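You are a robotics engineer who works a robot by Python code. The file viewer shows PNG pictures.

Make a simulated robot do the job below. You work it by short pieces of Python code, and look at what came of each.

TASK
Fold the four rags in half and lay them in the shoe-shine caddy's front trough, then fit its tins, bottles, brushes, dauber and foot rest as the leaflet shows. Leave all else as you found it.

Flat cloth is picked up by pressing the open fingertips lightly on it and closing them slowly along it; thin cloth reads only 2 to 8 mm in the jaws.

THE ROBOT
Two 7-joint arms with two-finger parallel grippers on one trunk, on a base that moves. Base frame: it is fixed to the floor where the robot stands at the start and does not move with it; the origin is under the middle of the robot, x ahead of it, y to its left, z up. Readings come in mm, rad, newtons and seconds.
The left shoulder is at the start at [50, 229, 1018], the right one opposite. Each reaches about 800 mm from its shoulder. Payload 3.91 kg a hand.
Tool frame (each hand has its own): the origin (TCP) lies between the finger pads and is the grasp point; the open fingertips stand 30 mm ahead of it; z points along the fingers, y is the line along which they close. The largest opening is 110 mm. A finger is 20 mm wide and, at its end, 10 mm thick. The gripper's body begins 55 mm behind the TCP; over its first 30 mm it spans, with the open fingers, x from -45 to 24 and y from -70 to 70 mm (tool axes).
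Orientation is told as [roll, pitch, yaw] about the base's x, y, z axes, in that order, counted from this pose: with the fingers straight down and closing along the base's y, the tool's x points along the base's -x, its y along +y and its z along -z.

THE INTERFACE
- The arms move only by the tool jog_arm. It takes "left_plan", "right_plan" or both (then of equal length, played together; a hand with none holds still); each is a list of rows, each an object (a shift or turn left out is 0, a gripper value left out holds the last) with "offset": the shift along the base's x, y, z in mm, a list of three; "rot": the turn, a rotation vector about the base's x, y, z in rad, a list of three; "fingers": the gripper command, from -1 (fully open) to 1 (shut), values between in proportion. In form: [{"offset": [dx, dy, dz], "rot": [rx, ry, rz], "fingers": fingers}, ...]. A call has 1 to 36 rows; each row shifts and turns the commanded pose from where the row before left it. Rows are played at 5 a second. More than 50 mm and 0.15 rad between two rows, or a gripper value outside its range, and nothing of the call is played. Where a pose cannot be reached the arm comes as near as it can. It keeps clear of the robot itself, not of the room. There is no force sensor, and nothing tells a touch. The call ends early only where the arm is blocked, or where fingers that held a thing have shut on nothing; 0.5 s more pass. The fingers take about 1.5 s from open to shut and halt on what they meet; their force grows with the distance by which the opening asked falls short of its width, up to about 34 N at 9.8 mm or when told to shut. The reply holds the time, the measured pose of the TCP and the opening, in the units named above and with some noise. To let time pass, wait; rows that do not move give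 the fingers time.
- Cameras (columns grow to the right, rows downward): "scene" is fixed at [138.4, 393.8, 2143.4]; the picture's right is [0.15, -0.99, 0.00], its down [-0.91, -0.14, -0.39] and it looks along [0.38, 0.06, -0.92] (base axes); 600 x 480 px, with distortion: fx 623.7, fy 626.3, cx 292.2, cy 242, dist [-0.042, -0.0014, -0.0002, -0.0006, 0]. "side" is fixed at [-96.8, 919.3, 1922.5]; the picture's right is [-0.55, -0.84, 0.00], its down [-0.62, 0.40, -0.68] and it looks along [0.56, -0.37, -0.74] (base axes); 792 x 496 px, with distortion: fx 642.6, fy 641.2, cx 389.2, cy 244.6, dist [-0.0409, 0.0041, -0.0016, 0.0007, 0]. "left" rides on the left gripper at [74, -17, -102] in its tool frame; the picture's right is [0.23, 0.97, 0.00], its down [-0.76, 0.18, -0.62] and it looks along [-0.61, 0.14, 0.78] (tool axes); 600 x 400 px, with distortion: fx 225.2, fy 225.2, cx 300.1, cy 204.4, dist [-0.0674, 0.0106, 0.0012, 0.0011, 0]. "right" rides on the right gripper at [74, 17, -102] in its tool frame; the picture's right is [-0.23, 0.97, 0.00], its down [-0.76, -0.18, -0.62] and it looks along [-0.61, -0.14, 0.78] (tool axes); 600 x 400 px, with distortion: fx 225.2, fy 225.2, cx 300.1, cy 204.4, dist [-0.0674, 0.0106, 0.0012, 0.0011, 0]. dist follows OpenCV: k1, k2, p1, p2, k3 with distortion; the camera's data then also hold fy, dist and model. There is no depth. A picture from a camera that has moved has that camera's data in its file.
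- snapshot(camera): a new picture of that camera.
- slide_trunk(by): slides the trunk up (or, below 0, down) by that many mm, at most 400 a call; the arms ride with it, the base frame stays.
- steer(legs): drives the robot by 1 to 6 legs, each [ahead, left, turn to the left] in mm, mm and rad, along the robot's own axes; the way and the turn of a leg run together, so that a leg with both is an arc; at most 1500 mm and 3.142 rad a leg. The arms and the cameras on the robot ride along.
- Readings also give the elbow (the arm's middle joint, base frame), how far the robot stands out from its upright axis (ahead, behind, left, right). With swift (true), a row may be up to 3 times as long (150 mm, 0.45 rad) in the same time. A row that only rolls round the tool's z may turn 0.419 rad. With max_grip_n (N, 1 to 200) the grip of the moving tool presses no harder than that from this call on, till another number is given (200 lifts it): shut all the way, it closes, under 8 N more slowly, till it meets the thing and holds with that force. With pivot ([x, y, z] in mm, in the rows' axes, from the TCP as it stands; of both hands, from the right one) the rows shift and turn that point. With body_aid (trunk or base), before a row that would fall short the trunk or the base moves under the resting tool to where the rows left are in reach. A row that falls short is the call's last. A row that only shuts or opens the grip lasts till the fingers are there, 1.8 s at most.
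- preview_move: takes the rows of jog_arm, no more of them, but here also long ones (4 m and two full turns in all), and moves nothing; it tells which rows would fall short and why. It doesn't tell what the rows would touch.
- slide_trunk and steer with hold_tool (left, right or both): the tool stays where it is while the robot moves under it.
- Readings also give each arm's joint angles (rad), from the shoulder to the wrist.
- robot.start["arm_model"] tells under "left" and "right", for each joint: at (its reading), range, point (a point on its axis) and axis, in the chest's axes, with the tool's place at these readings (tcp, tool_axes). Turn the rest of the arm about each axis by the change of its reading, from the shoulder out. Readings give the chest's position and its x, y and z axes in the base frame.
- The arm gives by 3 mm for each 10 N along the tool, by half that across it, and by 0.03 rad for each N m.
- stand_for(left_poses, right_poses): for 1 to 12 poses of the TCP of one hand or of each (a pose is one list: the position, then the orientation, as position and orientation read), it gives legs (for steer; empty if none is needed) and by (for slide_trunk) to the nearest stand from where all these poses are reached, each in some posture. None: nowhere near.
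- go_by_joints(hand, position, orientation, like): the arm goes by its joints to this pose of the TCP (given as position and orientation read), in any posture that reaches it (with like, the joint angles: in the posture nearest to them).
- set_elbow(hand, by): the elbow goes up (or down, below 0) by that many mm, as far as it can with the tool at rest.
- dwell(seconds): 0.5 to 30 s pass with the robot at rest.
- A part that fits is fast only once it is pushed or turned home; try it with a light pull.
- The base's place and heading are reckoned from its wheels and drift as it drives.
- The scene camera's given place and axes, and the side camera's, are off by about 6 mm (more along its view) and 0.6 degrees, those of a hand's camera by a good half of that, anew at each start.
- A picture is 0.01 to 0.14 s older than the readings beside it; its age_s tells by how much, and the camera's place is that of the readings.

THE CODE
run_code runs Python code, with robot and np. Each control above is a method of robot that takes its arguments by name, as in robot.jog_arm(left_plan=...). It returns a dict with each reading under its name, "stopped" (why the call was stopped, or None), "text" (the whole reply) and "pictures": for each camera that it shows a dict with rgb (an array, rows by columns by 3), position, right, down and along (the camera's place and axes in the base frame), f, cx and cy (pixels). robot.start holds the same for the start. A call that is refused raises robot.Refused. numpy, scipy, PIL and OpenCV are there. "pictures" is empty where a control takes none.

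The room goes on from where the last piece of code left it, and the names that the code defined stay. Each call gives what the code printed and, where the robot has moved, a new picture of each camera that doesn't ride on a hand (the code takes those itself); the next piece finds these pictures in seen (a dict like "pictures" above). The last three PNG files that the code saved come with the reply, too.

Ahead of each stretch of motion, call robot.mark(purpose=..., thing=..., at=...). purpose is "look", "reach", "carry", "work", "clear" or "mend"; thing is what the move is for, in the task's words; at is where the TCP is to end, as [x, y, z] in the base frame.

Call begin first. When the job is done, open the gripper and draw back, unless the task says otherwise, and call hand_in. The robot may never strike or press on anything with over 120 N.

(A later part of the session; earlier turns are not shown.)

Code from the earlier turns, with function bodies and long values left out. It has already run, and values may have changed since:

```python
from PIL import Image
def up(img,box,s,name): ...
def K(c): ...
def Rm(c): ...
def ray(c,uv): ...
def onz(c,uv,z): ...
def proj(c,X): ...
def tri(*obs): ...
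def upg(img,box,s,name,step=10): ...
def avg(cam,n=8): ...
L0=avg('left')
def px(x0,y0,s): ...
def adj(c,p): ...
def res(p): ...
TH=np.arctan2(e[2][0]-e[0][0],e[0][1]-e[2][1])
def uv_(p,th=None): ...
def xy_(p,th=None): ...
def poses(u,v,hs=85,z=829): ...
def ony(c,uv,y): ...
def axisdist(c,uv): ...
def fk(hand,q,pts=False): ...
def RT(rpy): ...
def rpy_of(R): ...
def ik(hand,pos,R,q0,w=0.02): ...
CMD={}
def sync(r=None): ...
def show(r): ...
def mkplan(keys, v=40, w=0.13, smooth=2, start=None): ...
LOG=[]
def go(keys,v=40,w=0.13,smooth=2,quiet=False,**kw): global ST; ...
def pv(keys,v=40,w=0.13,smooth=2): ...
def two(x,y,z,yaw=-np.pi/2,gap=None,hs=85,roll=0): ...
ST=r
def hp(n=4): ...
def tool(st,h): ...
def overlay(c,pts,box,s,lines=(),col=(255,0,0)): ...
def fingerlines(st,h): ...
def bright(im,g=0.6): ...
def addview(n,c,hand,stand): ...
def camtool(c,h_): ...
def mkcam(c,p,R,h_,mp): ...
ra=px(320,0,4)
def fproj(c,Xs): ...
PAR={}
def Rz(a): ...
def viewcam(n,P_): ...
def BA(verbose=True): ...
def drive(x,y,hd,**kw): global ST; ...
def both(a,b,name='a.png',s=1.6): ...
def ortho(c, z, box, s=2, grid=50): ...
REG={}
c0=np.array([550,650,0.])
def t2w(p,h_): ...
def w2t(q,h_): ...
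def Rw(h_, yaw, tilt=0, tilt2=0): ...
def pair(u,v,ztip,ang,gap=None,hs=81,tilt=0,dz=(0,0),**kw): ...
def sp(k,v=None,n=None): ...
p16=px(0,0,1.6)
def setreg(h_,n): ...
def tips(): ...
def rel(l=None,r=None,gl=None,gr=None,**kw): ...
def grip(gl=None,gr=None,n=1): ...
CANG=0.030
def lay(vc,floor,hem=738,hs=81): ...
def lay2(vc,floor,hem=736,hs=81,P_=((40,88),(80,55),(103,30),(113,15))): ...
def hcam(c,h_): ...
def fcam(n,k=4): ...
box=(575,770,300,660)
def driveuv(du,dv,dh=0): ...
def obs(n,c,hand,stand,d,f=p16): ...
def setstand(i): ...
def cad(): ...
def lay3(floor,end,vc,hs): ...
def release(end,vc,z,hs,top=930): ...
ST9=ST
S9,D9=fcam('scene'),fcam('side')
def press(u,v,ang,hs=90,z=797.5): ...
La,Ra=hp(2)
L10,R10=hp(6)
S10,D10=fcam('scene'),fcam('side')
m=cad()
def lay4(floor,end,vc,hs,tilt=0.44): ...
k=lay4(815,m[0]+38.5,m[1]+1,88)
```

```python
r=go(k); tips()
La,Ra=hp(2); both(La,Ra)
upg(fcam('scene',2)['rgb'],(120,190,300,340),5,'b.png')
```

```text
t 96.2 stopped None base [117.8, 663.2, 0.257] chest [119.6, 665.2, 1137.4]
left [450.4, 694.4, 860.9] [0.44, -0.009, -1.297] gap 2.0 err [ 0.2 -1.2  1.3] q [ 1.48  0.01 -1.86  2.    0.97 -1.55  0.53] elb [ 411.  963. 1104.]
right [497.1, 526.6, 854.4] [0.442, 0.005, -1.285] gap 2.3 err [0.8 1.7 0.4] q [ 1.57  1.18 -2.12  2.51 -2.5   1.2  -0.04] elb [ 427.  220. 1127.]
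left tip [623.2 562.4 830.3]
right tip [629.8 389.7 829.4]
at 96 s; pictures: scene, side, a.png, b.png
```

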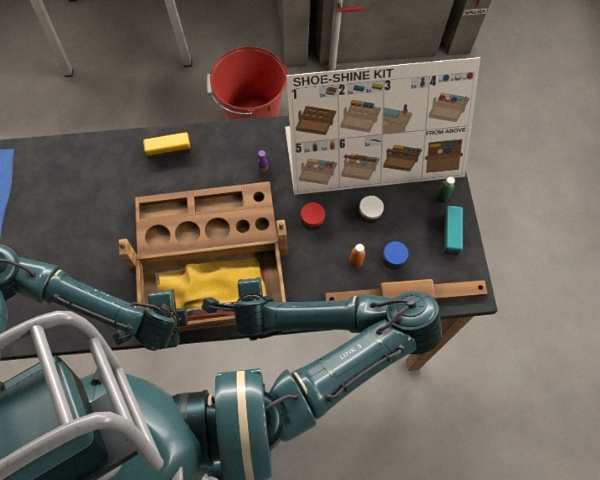

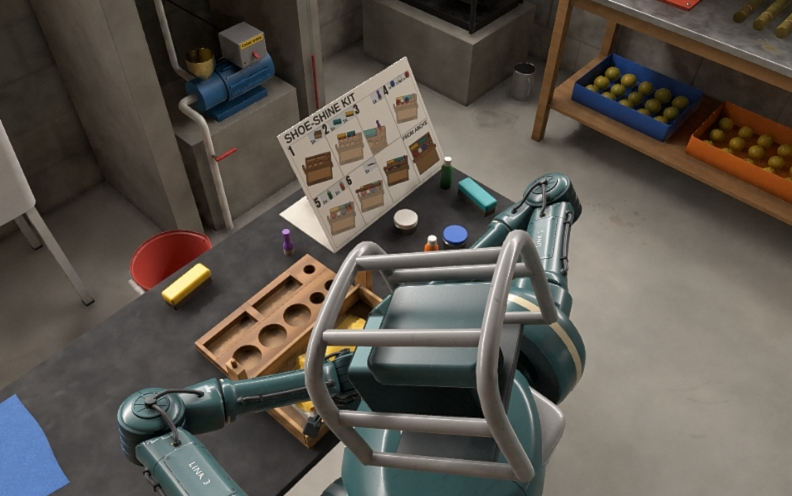

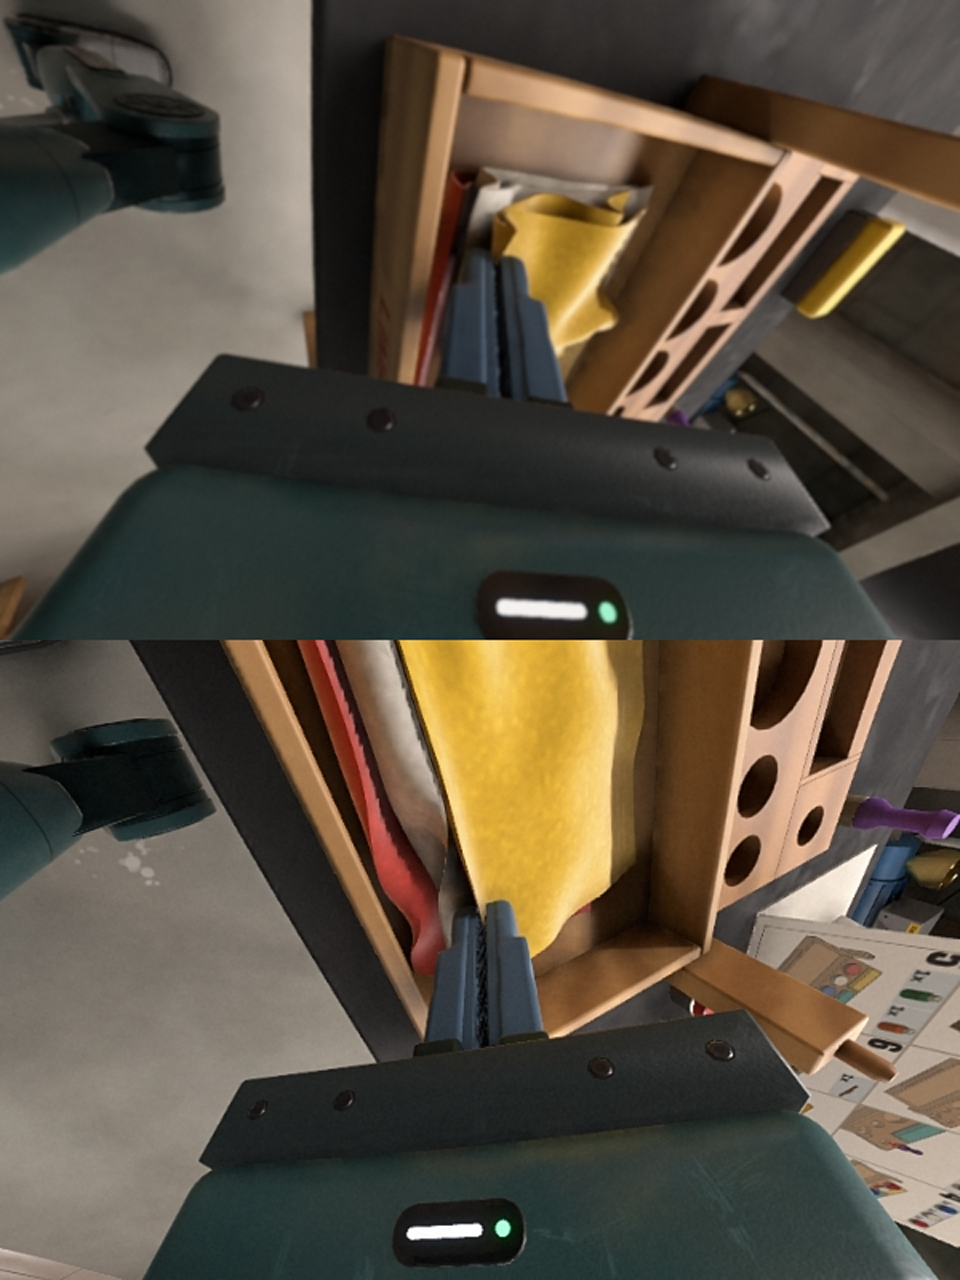

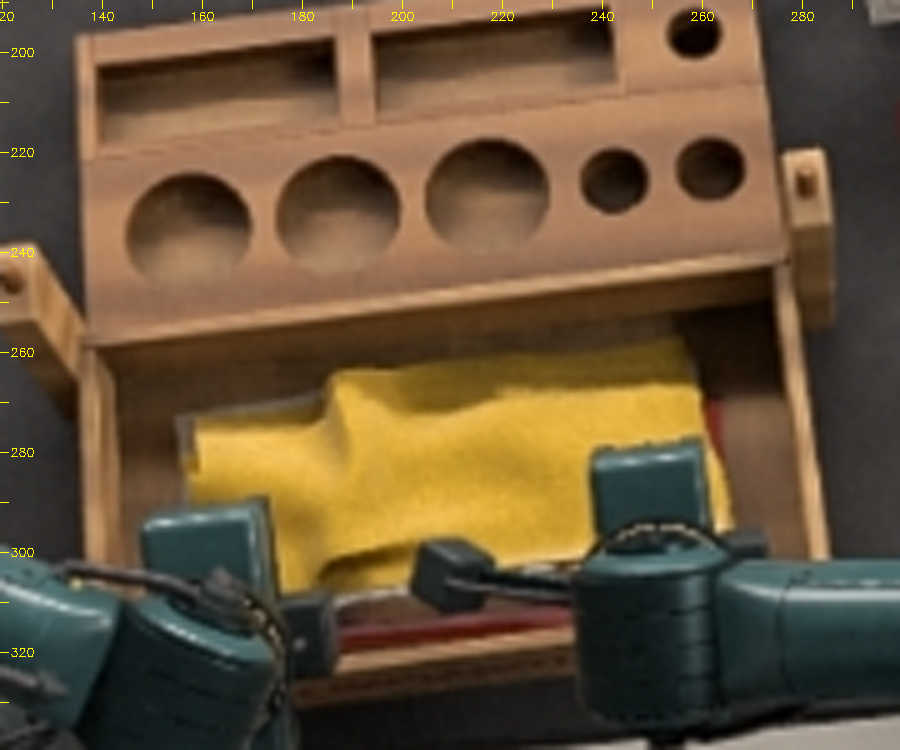

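```python
def release2(end,vc,z,hs,tilt=0.44,top=930):
    vv=vc+(end-670)*-CANG; c_,s_=np.cos(tilt),np.sin(tilt)
    return [sp(pair(end+5*c_,vv,z+5*s_,CANG,16,hs=hs,tilt=tilt),n=3),sp(pair(end+5*c_,vv,z+5*s_+1,CANG,16,hs=hs,tilt=tilt),n=2),sp(pair(end+5*c_-8,vv,z+32,CANG,18,hs=hs,tilt=tilt*0.9),16),pair(end+20,vv+8,top,CANG,50,hs=hs)]
robot.mark(purpose='clear',thing='yellow rag',at=[float(x) for x in pair(646,485,930,CANG,hs=88)['left'][0]])
k=release2(m[0]+38.5,m[1]+1,829,88); pv(k,smooth=1)
r=go(k,smooth=1)
L11,R11=hp(4); both(L11,R11)
Image.fromarray(np.vstack([ortho(c,819,box,2.5) for c in (hcam(L11,'left'),hcam(R11,'right'),fcam('scene'))])).save('b.png')
up(L11['rgb'],(240,60,420,250),6,'c.png')
```

```text
12 rows: right hand would fall short: row 7 (row 7: joint 4 at its end (1 is at the shoulder); short by 16.0 mm and 0.017 rad; another posture of the arm reaches the last pose; with body_aid the robot looks for a place from which the rows are in reach)
t 98.6 stopped None base [117.8, 663.2, 0.257] chest [119.6, 665.1, 1137.3]
left [449.9, 695.9, 885.1] [0.407, 0.002, -1.29] gap 18.7 err [-29.9 -16.  -78.3] q [ 1.52  0.03 -1.79  2.02  1.06 -1.58  0.49] elb [ 411.  968. 1116.]
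right [501.0, 525.4, 863.8] [0.426, 0.002, -1.29] gap 18.3 err [-25.  -15.7 -94.1] q [ 1.6   1.19 -2.09  2.51 -2.42  1.22 -0.07] elb [ 426.  218. 1131.]
at 99 s; pictures: scene, side, a.png, b.png, c.png
```

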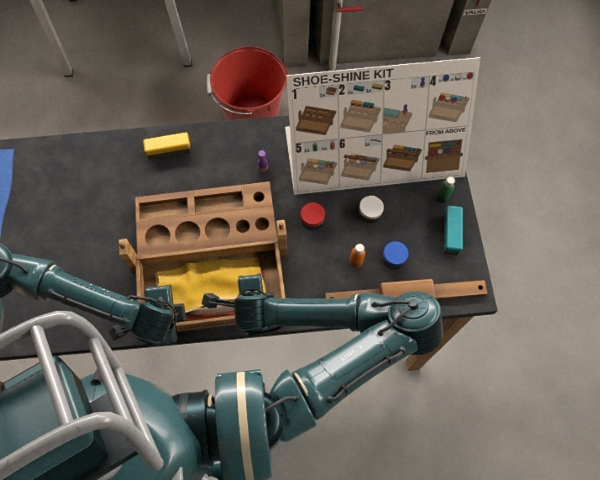

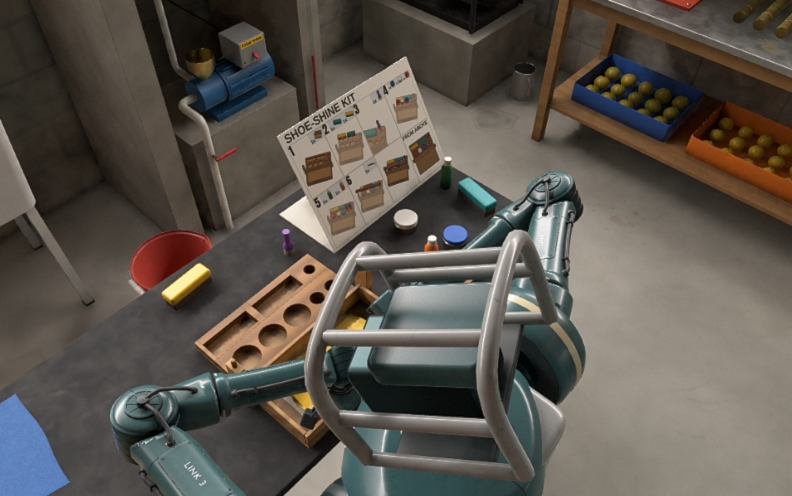

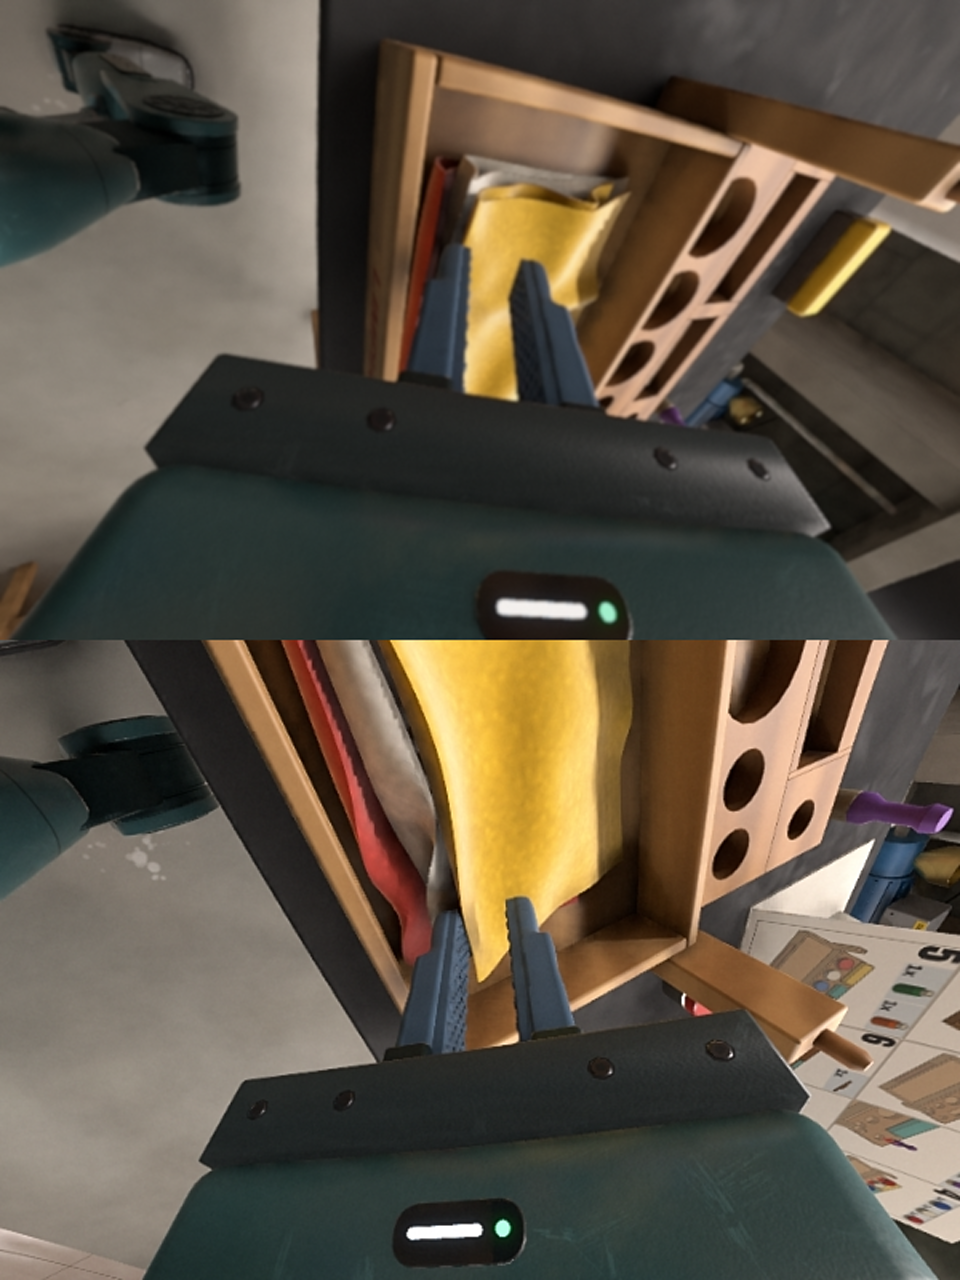

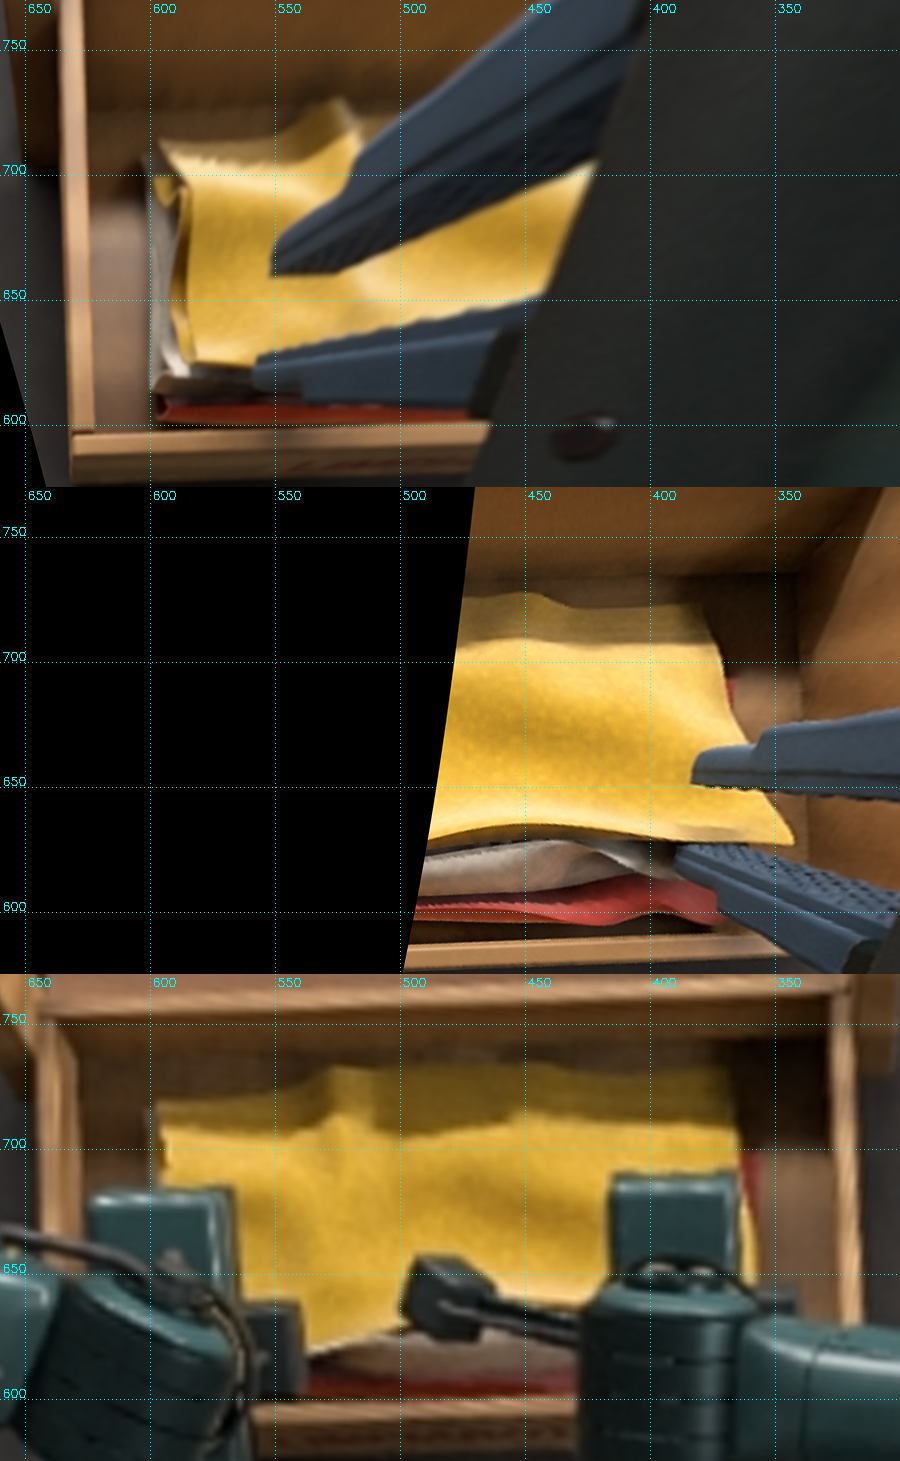

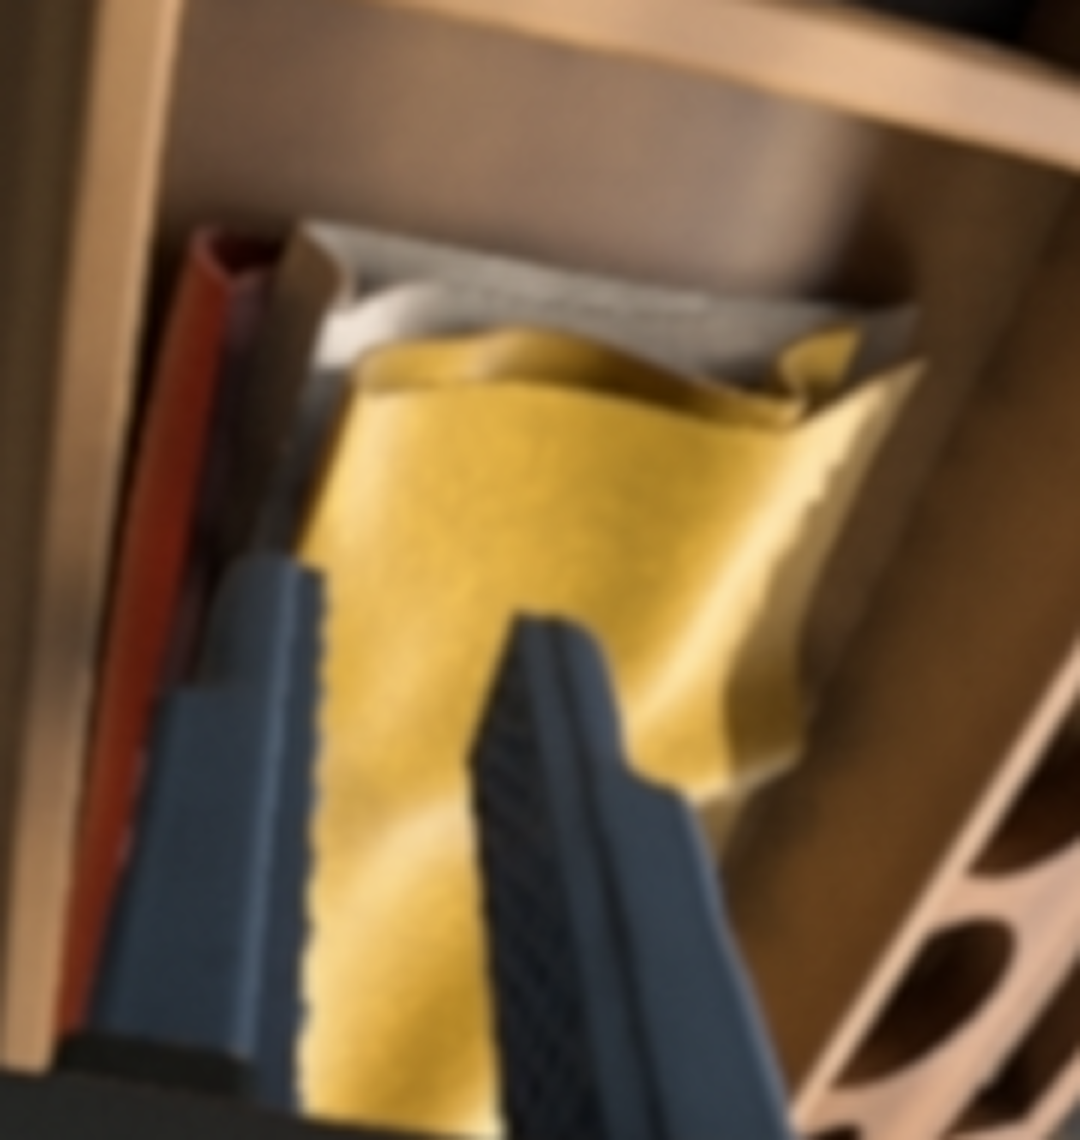

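```python
print(ST['text'][-400:])
sync(ST); CMD['left'][2]=CMD['right'][2]=18.
ct={h_:mkcam(L0,np.zeros(3),np.eye(3),h_,PAR['m'+h_]) for h_ in ('left','right')}
def intool(h_,uv,z=30.5): return np.round(onz(ct[h_],uv,z),1)
p13=px(0,0,1.3)
for nm,f,l,r_ in (('red',p16,[(196,115),(743,259)],[(314,388),(692,330)]),('white',p13,[(183,107),(606,210)],[(247,296),(589,236)]),('yellow',p13,[(179,103),(608,209)],[(250,301),(584,241)])):
    print(nm,[intool('left',f(*q))[:2] for q in l],[intool('right',f(*q))[:2] for q in r_])
print('before yellow',[intool('left',p13(*q))[:2] for q in [(129,98),(636,218)]],[intool('right',p13(*q))[:2] for q in [(223,306),(615,232)]])
print([(i,r['time'],list(r['pictures'])) for i,r in enumerate(LOG)])
def onu(c,uv,u):
    o,d=ray(c,uv);o=uv_(o);d=uv_(d);return np.round(o+d*(u-o[0])/d[0],1)
f=px(120,190,5)
for q in [(697,267),(450,285),(260,326),(165,365)]: print(onu(S10,f(*q),748))
upg(D10['rgb'],(220,240,360,390),7,'a.png')
```

```text
by 16.0 mm and 0.017 rad)
left joints allow a turn about the tool's z of: [3.665, -2.793]
right joints allow a turn about the tool's z of: [3.142, -3.142]
trunk travel left (down, up): [-357.0, 146.0]
robot x, y, heading: [117.8, 663.2, 0.257]
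stands out: [420.0, 300.0, 300.0, 570.0]
chest position: [119.6, 665.1, 1137.3]
chest axes: [[0.9666, 0.2563, 0.0], [-0.2563, 0.9666, 0.0], [0.0, 0.0, 1.0]]
red [array([  37.2, -109.2]), array([31.1, 98.9])] [array([ -44.8, -109. ]), array([-48. ,  91.5])]
white [array([  33.7, -100.1]), array([ 31.6, 100. ])] [array([ -26.8, -104.7]), array([-27.2, 103.5])]
yellow [array([  34.9, -101.6]), array([ 32.3, 100.6])] [array([ -31.4, -105.1]), array([-30.1, 101.3])]
before yellow [array([  33.1, -122.6]), array([ 31.6, 118.9])] [array([ -31.7, -126.2]), array([-27.6, 117.7])]
[(0, 5.3, []), (1, 13.7, []), (2, 14.3, []), (3, 23.1, []), (4, 26.0, []), (5, 30.7, []), (6, 34.0, []), (7, 37.3, []), (8, 39.8, []), (9, 43.9, []), (10, 52.1, []), (11, 55.0, []), (12, 60.6, []), (13, 65.0, []), (14, 68.2, []), (15, 70.9, []), (16, 76.2, []), (17, 80.2, []), (18, 81.0, []), (19, 83.8, []), (20, 91.3, []), (21, 96.2, []), (22, 98.6, [])]
[748.  361.8 860.4]
[748.  471.  865.9]
[748.  559.8 838. ]
[748.  610.1 800.7]
at 99 s; pictures: a.png
```

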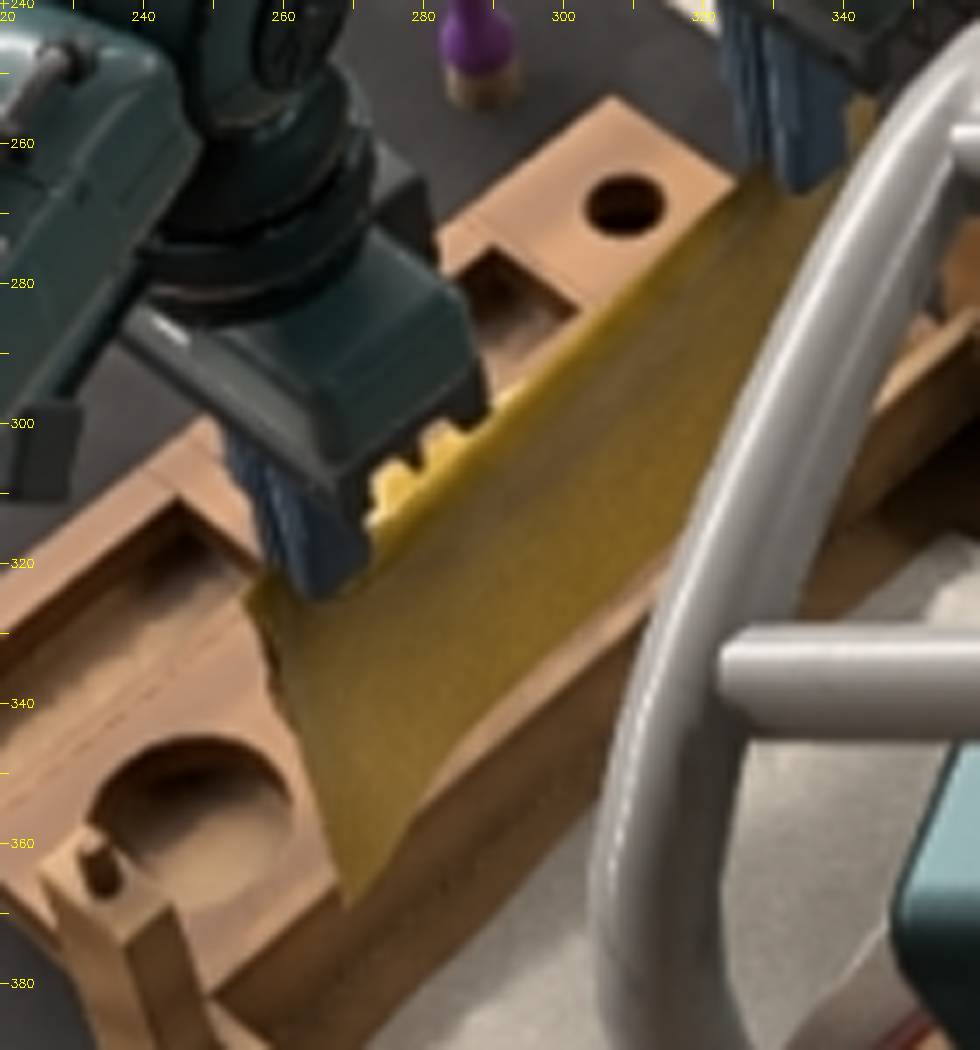

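```python
def chk(keys,**kw):
    r=pv(keys,**kw); return 'every row is in reach' in r['text']
def gos(keys,v=40,w=0.13,smooth=2,**kw):
    if not chk(keys,v=v,w=w,smooth=smooth): raise RuntimeError('not in reach')
    return go(keys,v,w,smooth,**kw)
tips()
k=[sp(pair(636,476,872,CANG,22,hs=88,tilt=0.27),16),pair(655,483,930,CANG,50,hs=88)]
r=gos(k,smooth=1)
L11,R11=hp(4); both(L11,R11)
S11,D11=fcam('scene'),fcam('side')
Image.fromarray(np.vstack([ortho(c,822,box,2.5) for c in (hcam(L11,'left'),hcam(R11,'right'),S11)])).save('b.png')
up(L11['rgb'],(230,50,410,250),6,'c.png')
```

```text
left tip [622.2 564.3 854.1]
right tip [632.8 387.4 838.6]
7 rows: every row is in reach
t 100.5 stopped None base [117.8, 663.2, 0.257] chest [119.7, 665.1, 1136.2]
left [488.2, 712.9, 963.9] [-0.002, -0.009, -1.29] gap 49.9 err [-0.7 -0.2  0.5] q [ 1.56  0.14 -1.5   1.75  1.57 -1.63  0.06] elb [ 402. 1002. 1134.]
right [533.7, 543.4, 959.1] [0.0, -0.002, -1.29] gap 50.3 err [-1.4  1.   1.2] q [ 1.89  1.02 -1.89  2.17 -1.46  1.44 -0.47] elb [ 458.  255. 1186.]
at 100 s; pictures: scene, side, a.png, b.png, c.png
```

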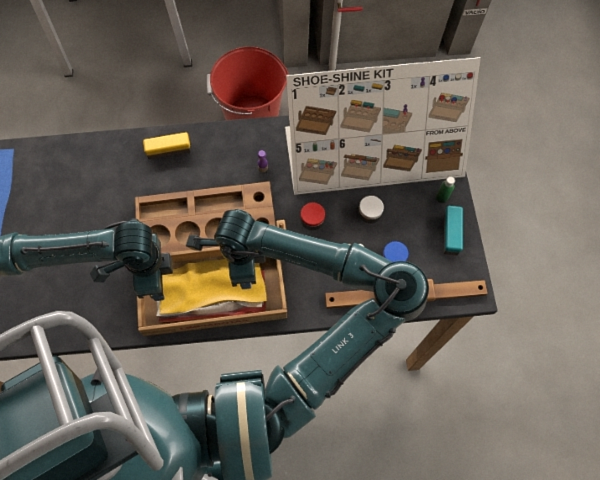

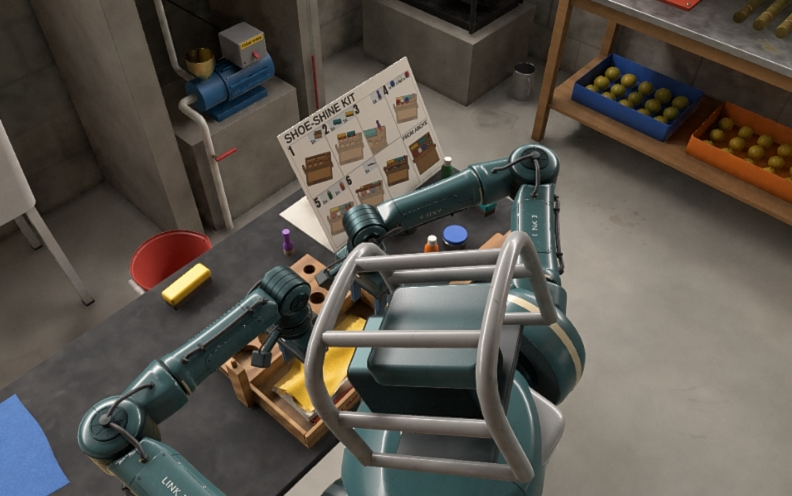

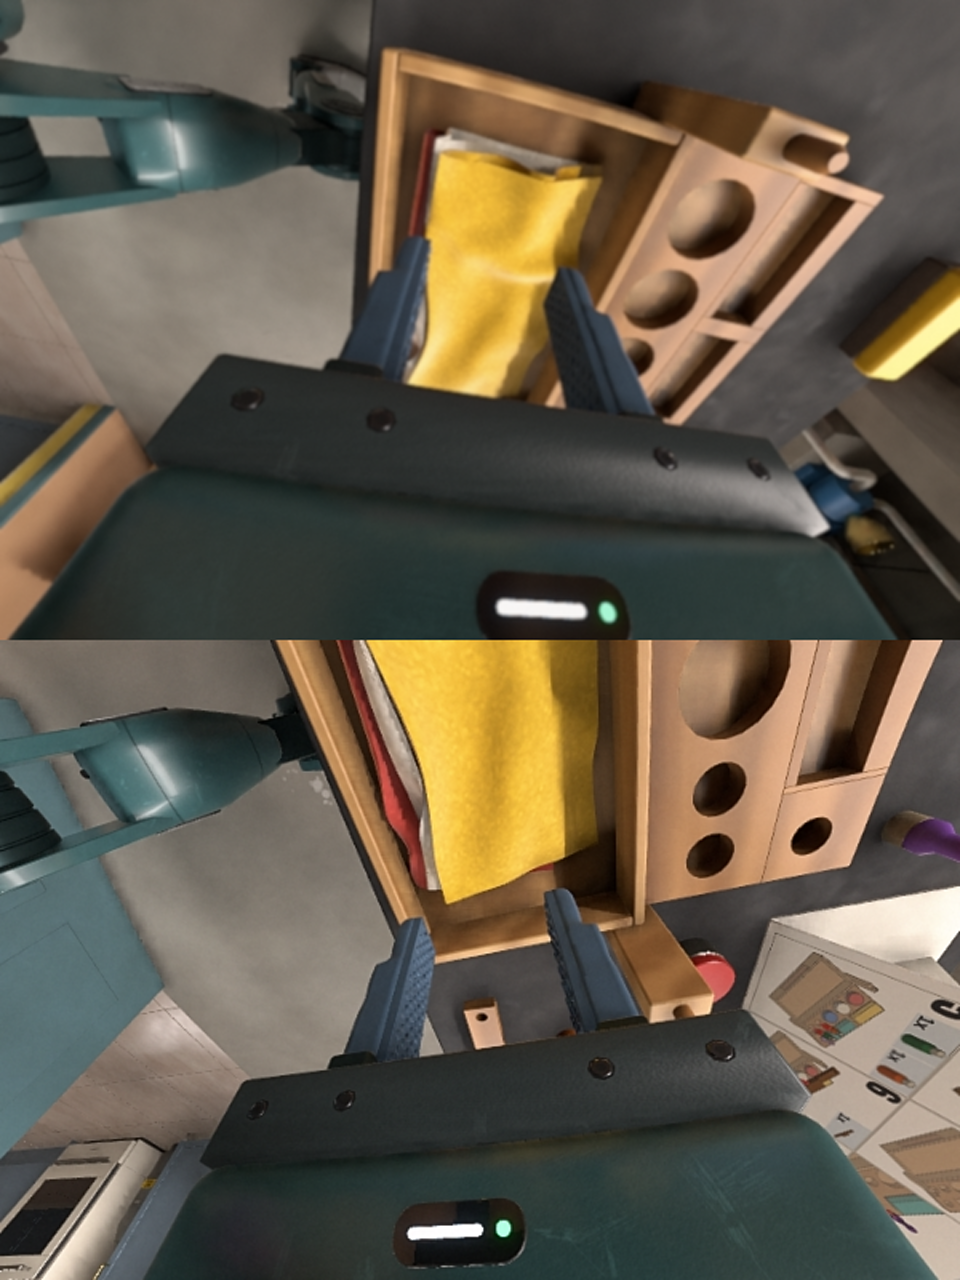

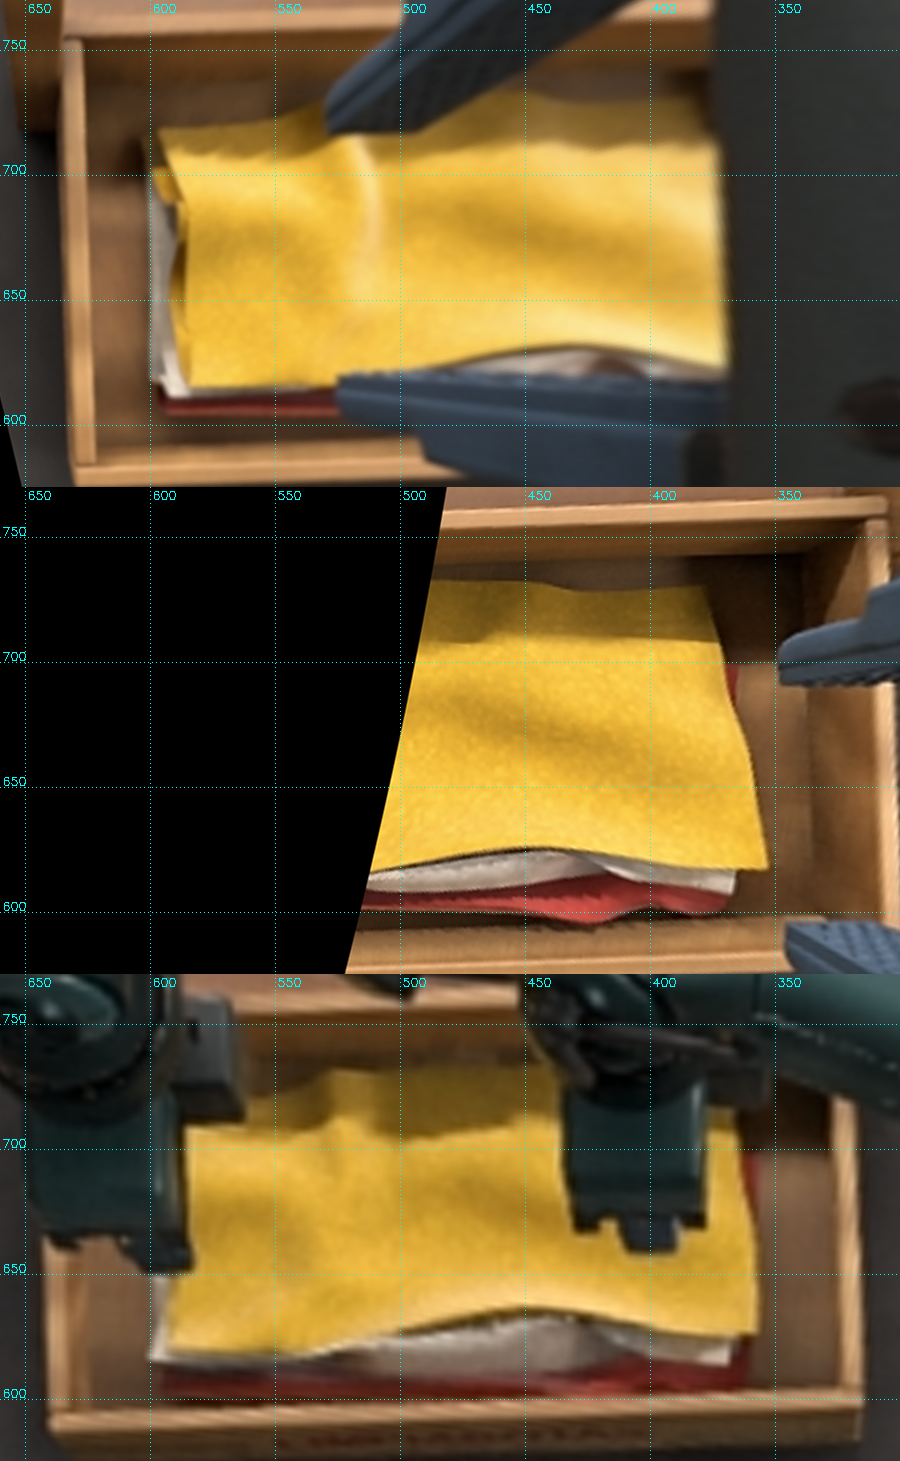

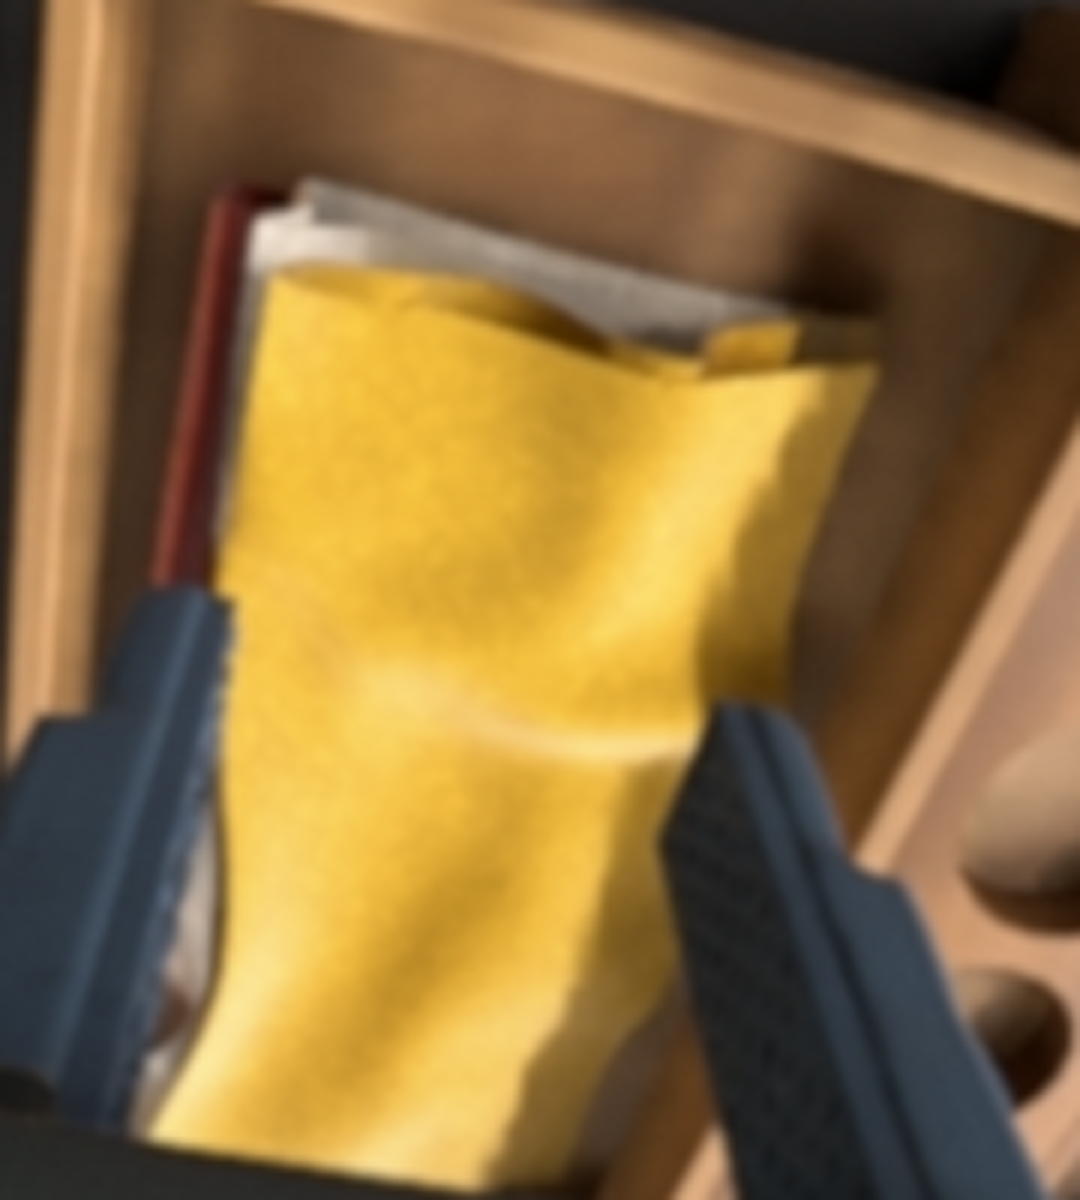

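```python
def one(h_,u,v,ztip,yaw=-np.pi/2+CANG,gap=None,tilt=0,tilt2=0):
    R=Rw(h_,yaw,tilt,tilt2); return {h_:(w2t([u,v,ztip],h_)-30*R[:,2],R,gap)}
def mk(purpose,thing,k,h_=None):
    h_=h_ or ('right' if 'right' in k else 'left'); robot.mark(purpose=purpose,thing=thing,at=[float(x) for x in k[h_][0]])
kk=one('right',630,450,823,gap=10)
mk('work','rags (pat the folds flat)',kk)
k=[{**one('right',632,448,865,gap=10),**one('left',650,640,945)},sp(one('right',630,450,845,gap=10),15),sp(kk,8),sp(kk,n=2)]
r=gos(k,smooth=1); tips()
La,Ra=hp(2)
mk('clear','rags',one('right',650,470,935))
r=gos([sp(one('right',631,450,860),18),{**one('right',655,490,940,gap=40),**one('left',660,670,965)}],smooth=1)
L12,R12=hp(4); both(La,Ra,'a.png',1.3)
S12,D12=fcam('scene'),fcam('side')
Image.fromarray(np.vstack([ortho(c,822,box,2.5) for c in (hcam(L12,'left'),hcam(R12,'right'),S12)])).save('b.png')
```

```text
11 rows: every row is in reach
t 102.7 stopped None base [117.8, 663.2, 0.257] chest [119.6, 665.1, 1137.7]
left [468.8, 779.0, 977.9] [0.0, -0.007, -1.288] gap 49.9 err [-0.7 -0.5 -0.5] q [ 1.58  0.36 -1.48  1.93  1.61 -1.65  0.02] elb [ 373. 1064. 1142.]
right [493.8, 589.6, 851.7] [-0.003, 0.002, -1.29] gap 9.4 err [-0.9  0.8  0.8] q [ 1.63  0.82 -2.    2.19 -1.76  1.24 -0.2 ] elb [ 499.  306. 1143.]
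left tip [649.2 639.5 944.5]
right tip [629.2 451.  823.8]
7 rows: every row is in reach
t 104.5 stopped None base [117.8, 663.2, 0.257] chest [119.6, 665.1, 1136.9]
left [471.5, 811.4, 998.9] [0.002, -0.007, -1.29] gap 49.9 err [-0.3  0.4  0.5] q [ 1.61  0.46 -1.44  1.95  1.66 -1.69 -0.05] elb [ 356. 1088. 1150.]
right [507.8, 634.5, 969.0] [0.0, -0.002, -1.292] gap 40.2 err [-1.2  0.7  1.1] q [ 1.85  0.71 -1.8   2.12 -1.42  1.43 -0.22] elb [ 506.  337. 1200.]
at 105 s; pictures: scene, side, a.png, b.png
```

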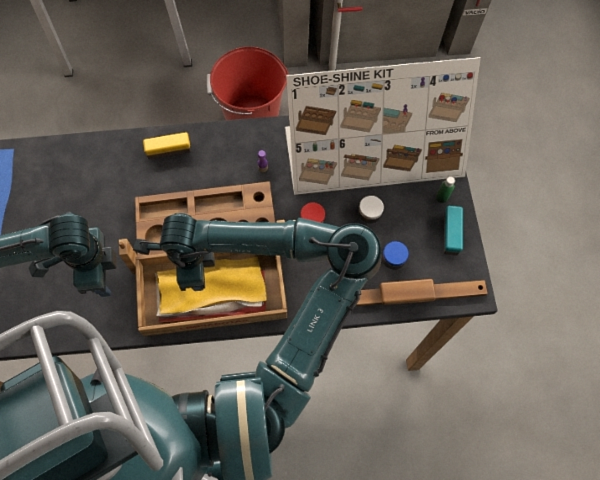

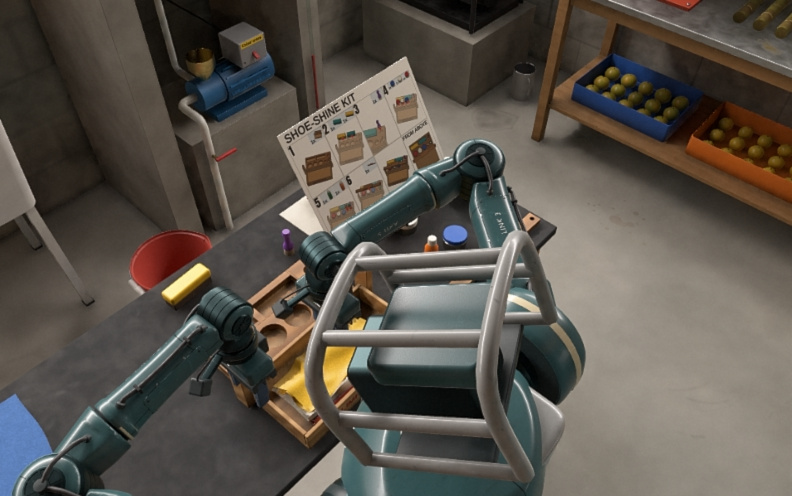

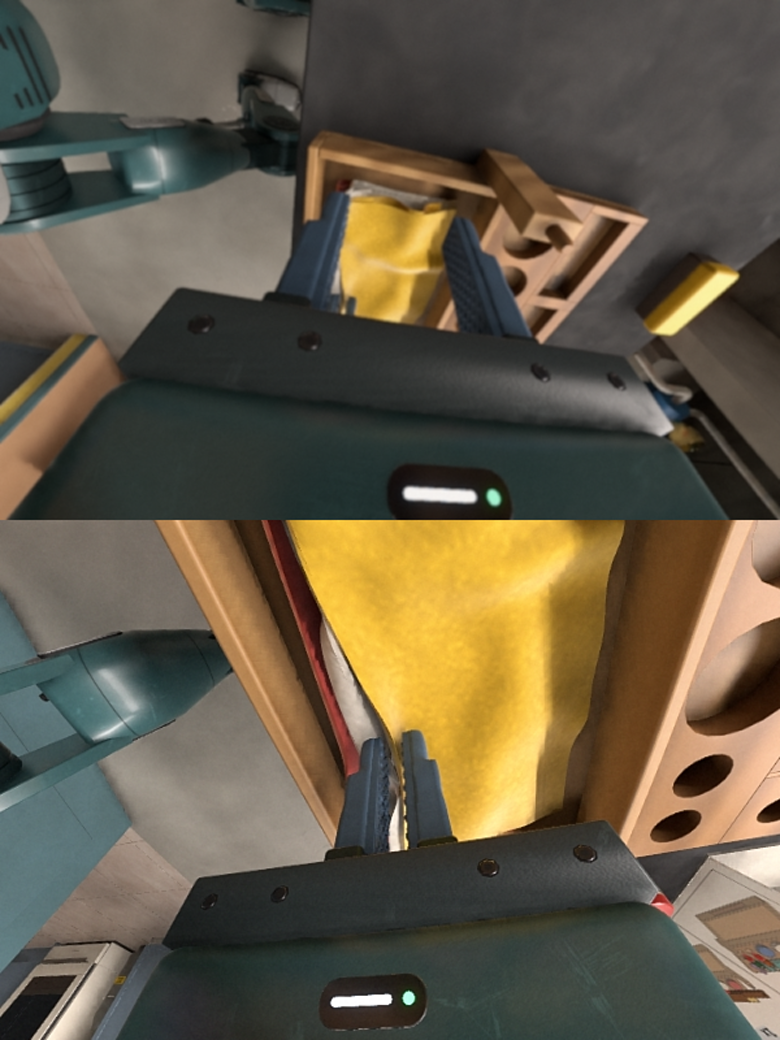

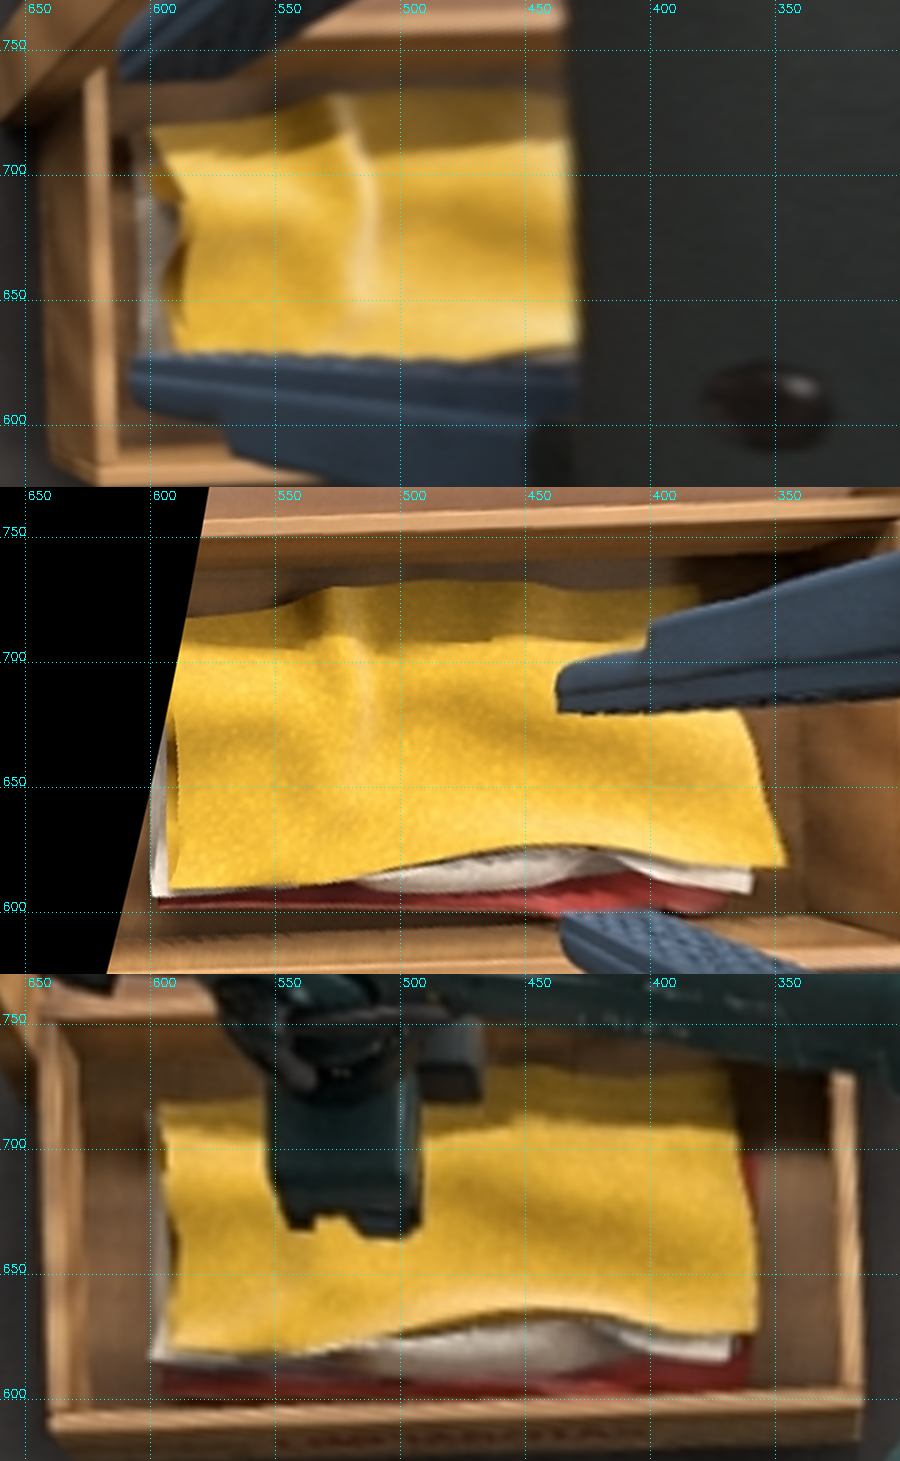

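```python
def base_uv():
    s=REG['left']['s']; p=np.array(ST['chest position']); p[2]=0
    return uv_(Rz(s[2])@(p-c0)+c0+[s[0],s[1],0])[:2], ST['robot x, y, heading'][2]+s[2]-TH
print('base now',base_uv())
b9=uv_(np.array(ST9['chest position']))[:2]
for nm,q,z in (('knee outer',(155,405),470),('knee outer',(155,405),400),('foot outer',(175,468),30),('thigh',(160,450),300)): print(nm,np.round(uv_(onz(S9,q,z))[:2]-b9))
R1c=viewcam('R1',PAR)
print('right leg foot',[np.round(uv_(onz(R1c,ra(*q),0))) for q in [(100,222),(130,205),(112,245)]])
print('left leg foot',[np.round(uv_(onz(S9,q,0))) for q in [(33,394),(33,407)]],[np.round(uv_(onz(viewcam('L',PAR),q,0))) for q in [(428,118),(432,111),(438,113)]])
print('left leg top',[np.round(uv_(onu(viewcam('L',PAR),q,595)),0) if 0 else onu(viewcam('L',PAR),q,595) for q in [(564,227),(520,185)]])
b,hd=base_uv(); du,dv=428-b[0],920-b[1]
k=[pair(690,640,975,0,50,hs=90),pair(976.3-du,1076.5-dv,972,-0.057,50,hs=90)]
pv(k+[pair(976.3-du,1076.5-dv,795,-0.057,50,hs=90),pair(970-du,1076.5-dv,990,-0.057,50,hs=90)]);print(du,dv)
```

```text
base now (array([283.93917185, 615.38417841]), np.float64(0.006917137192307216))
knee outer [ 181. -204.]
knee outer [ 192. -190.]
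foot outer [  42. -176.]
thigh [  80. -182.]
right leg foot [array([ 580., -100.,    0.]), array([ 615., -100.,    0.]), array([ 584., -127.,    0.])]
left leg foot [array([ 622., 1185.,    0.]), array([ 578., 1183.,    0.])] [array([ 611., 1183.,    0.]), array([ 579., 1192.,    0.]), array([ 588., 1223.,    0.])]
left leg top [array([ 595. , 1134.3,  741.4]), array([ 595. , 1158.6,  586.7])]
19 rows: every row is in reach
144.06082814990742 304.6158215850744
at 105 s; pictures: scene, side
```

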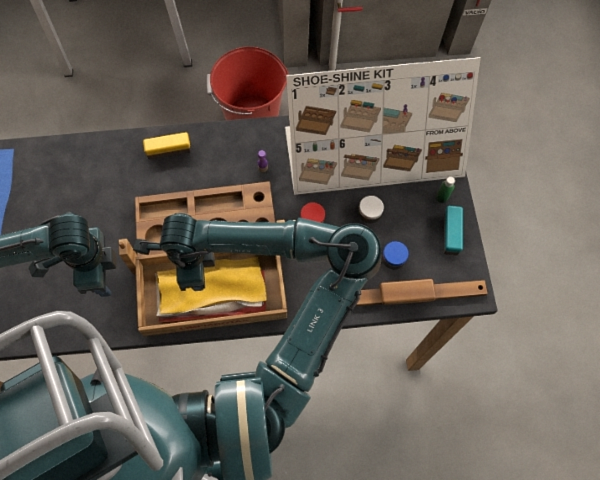

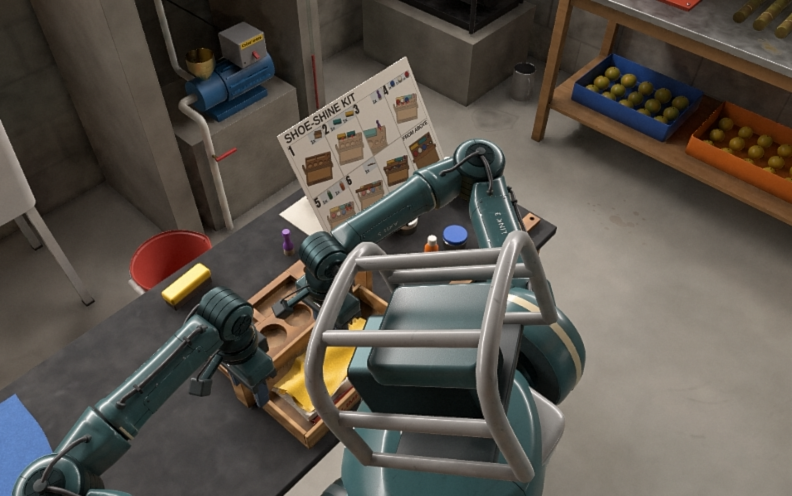

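```python
du,dv=428-b[0],908-b[1]
mk('reach','blue rag',pair(976.3,1076.5,799,-0.057,hs=90),'left')
k=[pair(690,640,975,0,50,hs=90),pair(976.3-du,1076.5-dv,972,-0.057,50,hs=90)]
assert chk(k+[pair(976.3-du,1076.5-dv,795,-0.057,50,hs=90),pair(970-du,1076.5-dv,990,-0.057,50,hs=90)])
r=go(k,v=45)
r=driveuv(du,dv)
L13,R13=hp(); ST13=ST
both(L13,R13)
```

```text
20 rows: every row is in reach
t 106.9 stopped None base [117.8, 663.2, 0.257] chest [119.5, 665.1, 1137.4]
left [592.9, 1052.2, 1005.3] [-0.004, -0.002, -1.375] gap 49.9 err [-0.3 -0.1 -0.1] q [ 1.62  0.68 -1.45  1.29  1.57 -1.72 -1.02] elb [ 308. 1137. 1151.]
right [625.0, 874.7, 1000.7] [-0.004, 0.0, -1.379] gap 49.9 err [-0.3  0.7  0.8] q [ 1.75 -0.18 -1.73  0.77 -1.31  1.57 -0.57] elb [ 496.  604. 1187.]
leg [146.50791384 291.39830547] 0.0
t 110.0 stopped None base [183.9, 983.3, 0.261] chest [186.0, 983.6, 1137.5]
left [657.6, 1373.3, 1005.8] [-0.002, -0.002, -1.37] gap 49.9 err [0. 0. 0.] q [ 1.62  0.68 -1.45  1.29  1.57 -1.72 -1.02] elb [ 372. 1457. 1151.]
right [689.9, 1196.1, 1000.5] [-0.004, 0.0, -1.374] gap 49.9 err [0. 0. 0.] q [ 1.75 -0.18 -1.73  0.77 -1.31  1.57 -0.57] elb [ 563.  924. 1187.]
at 110 s; pictures: scene, side, a.png
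```

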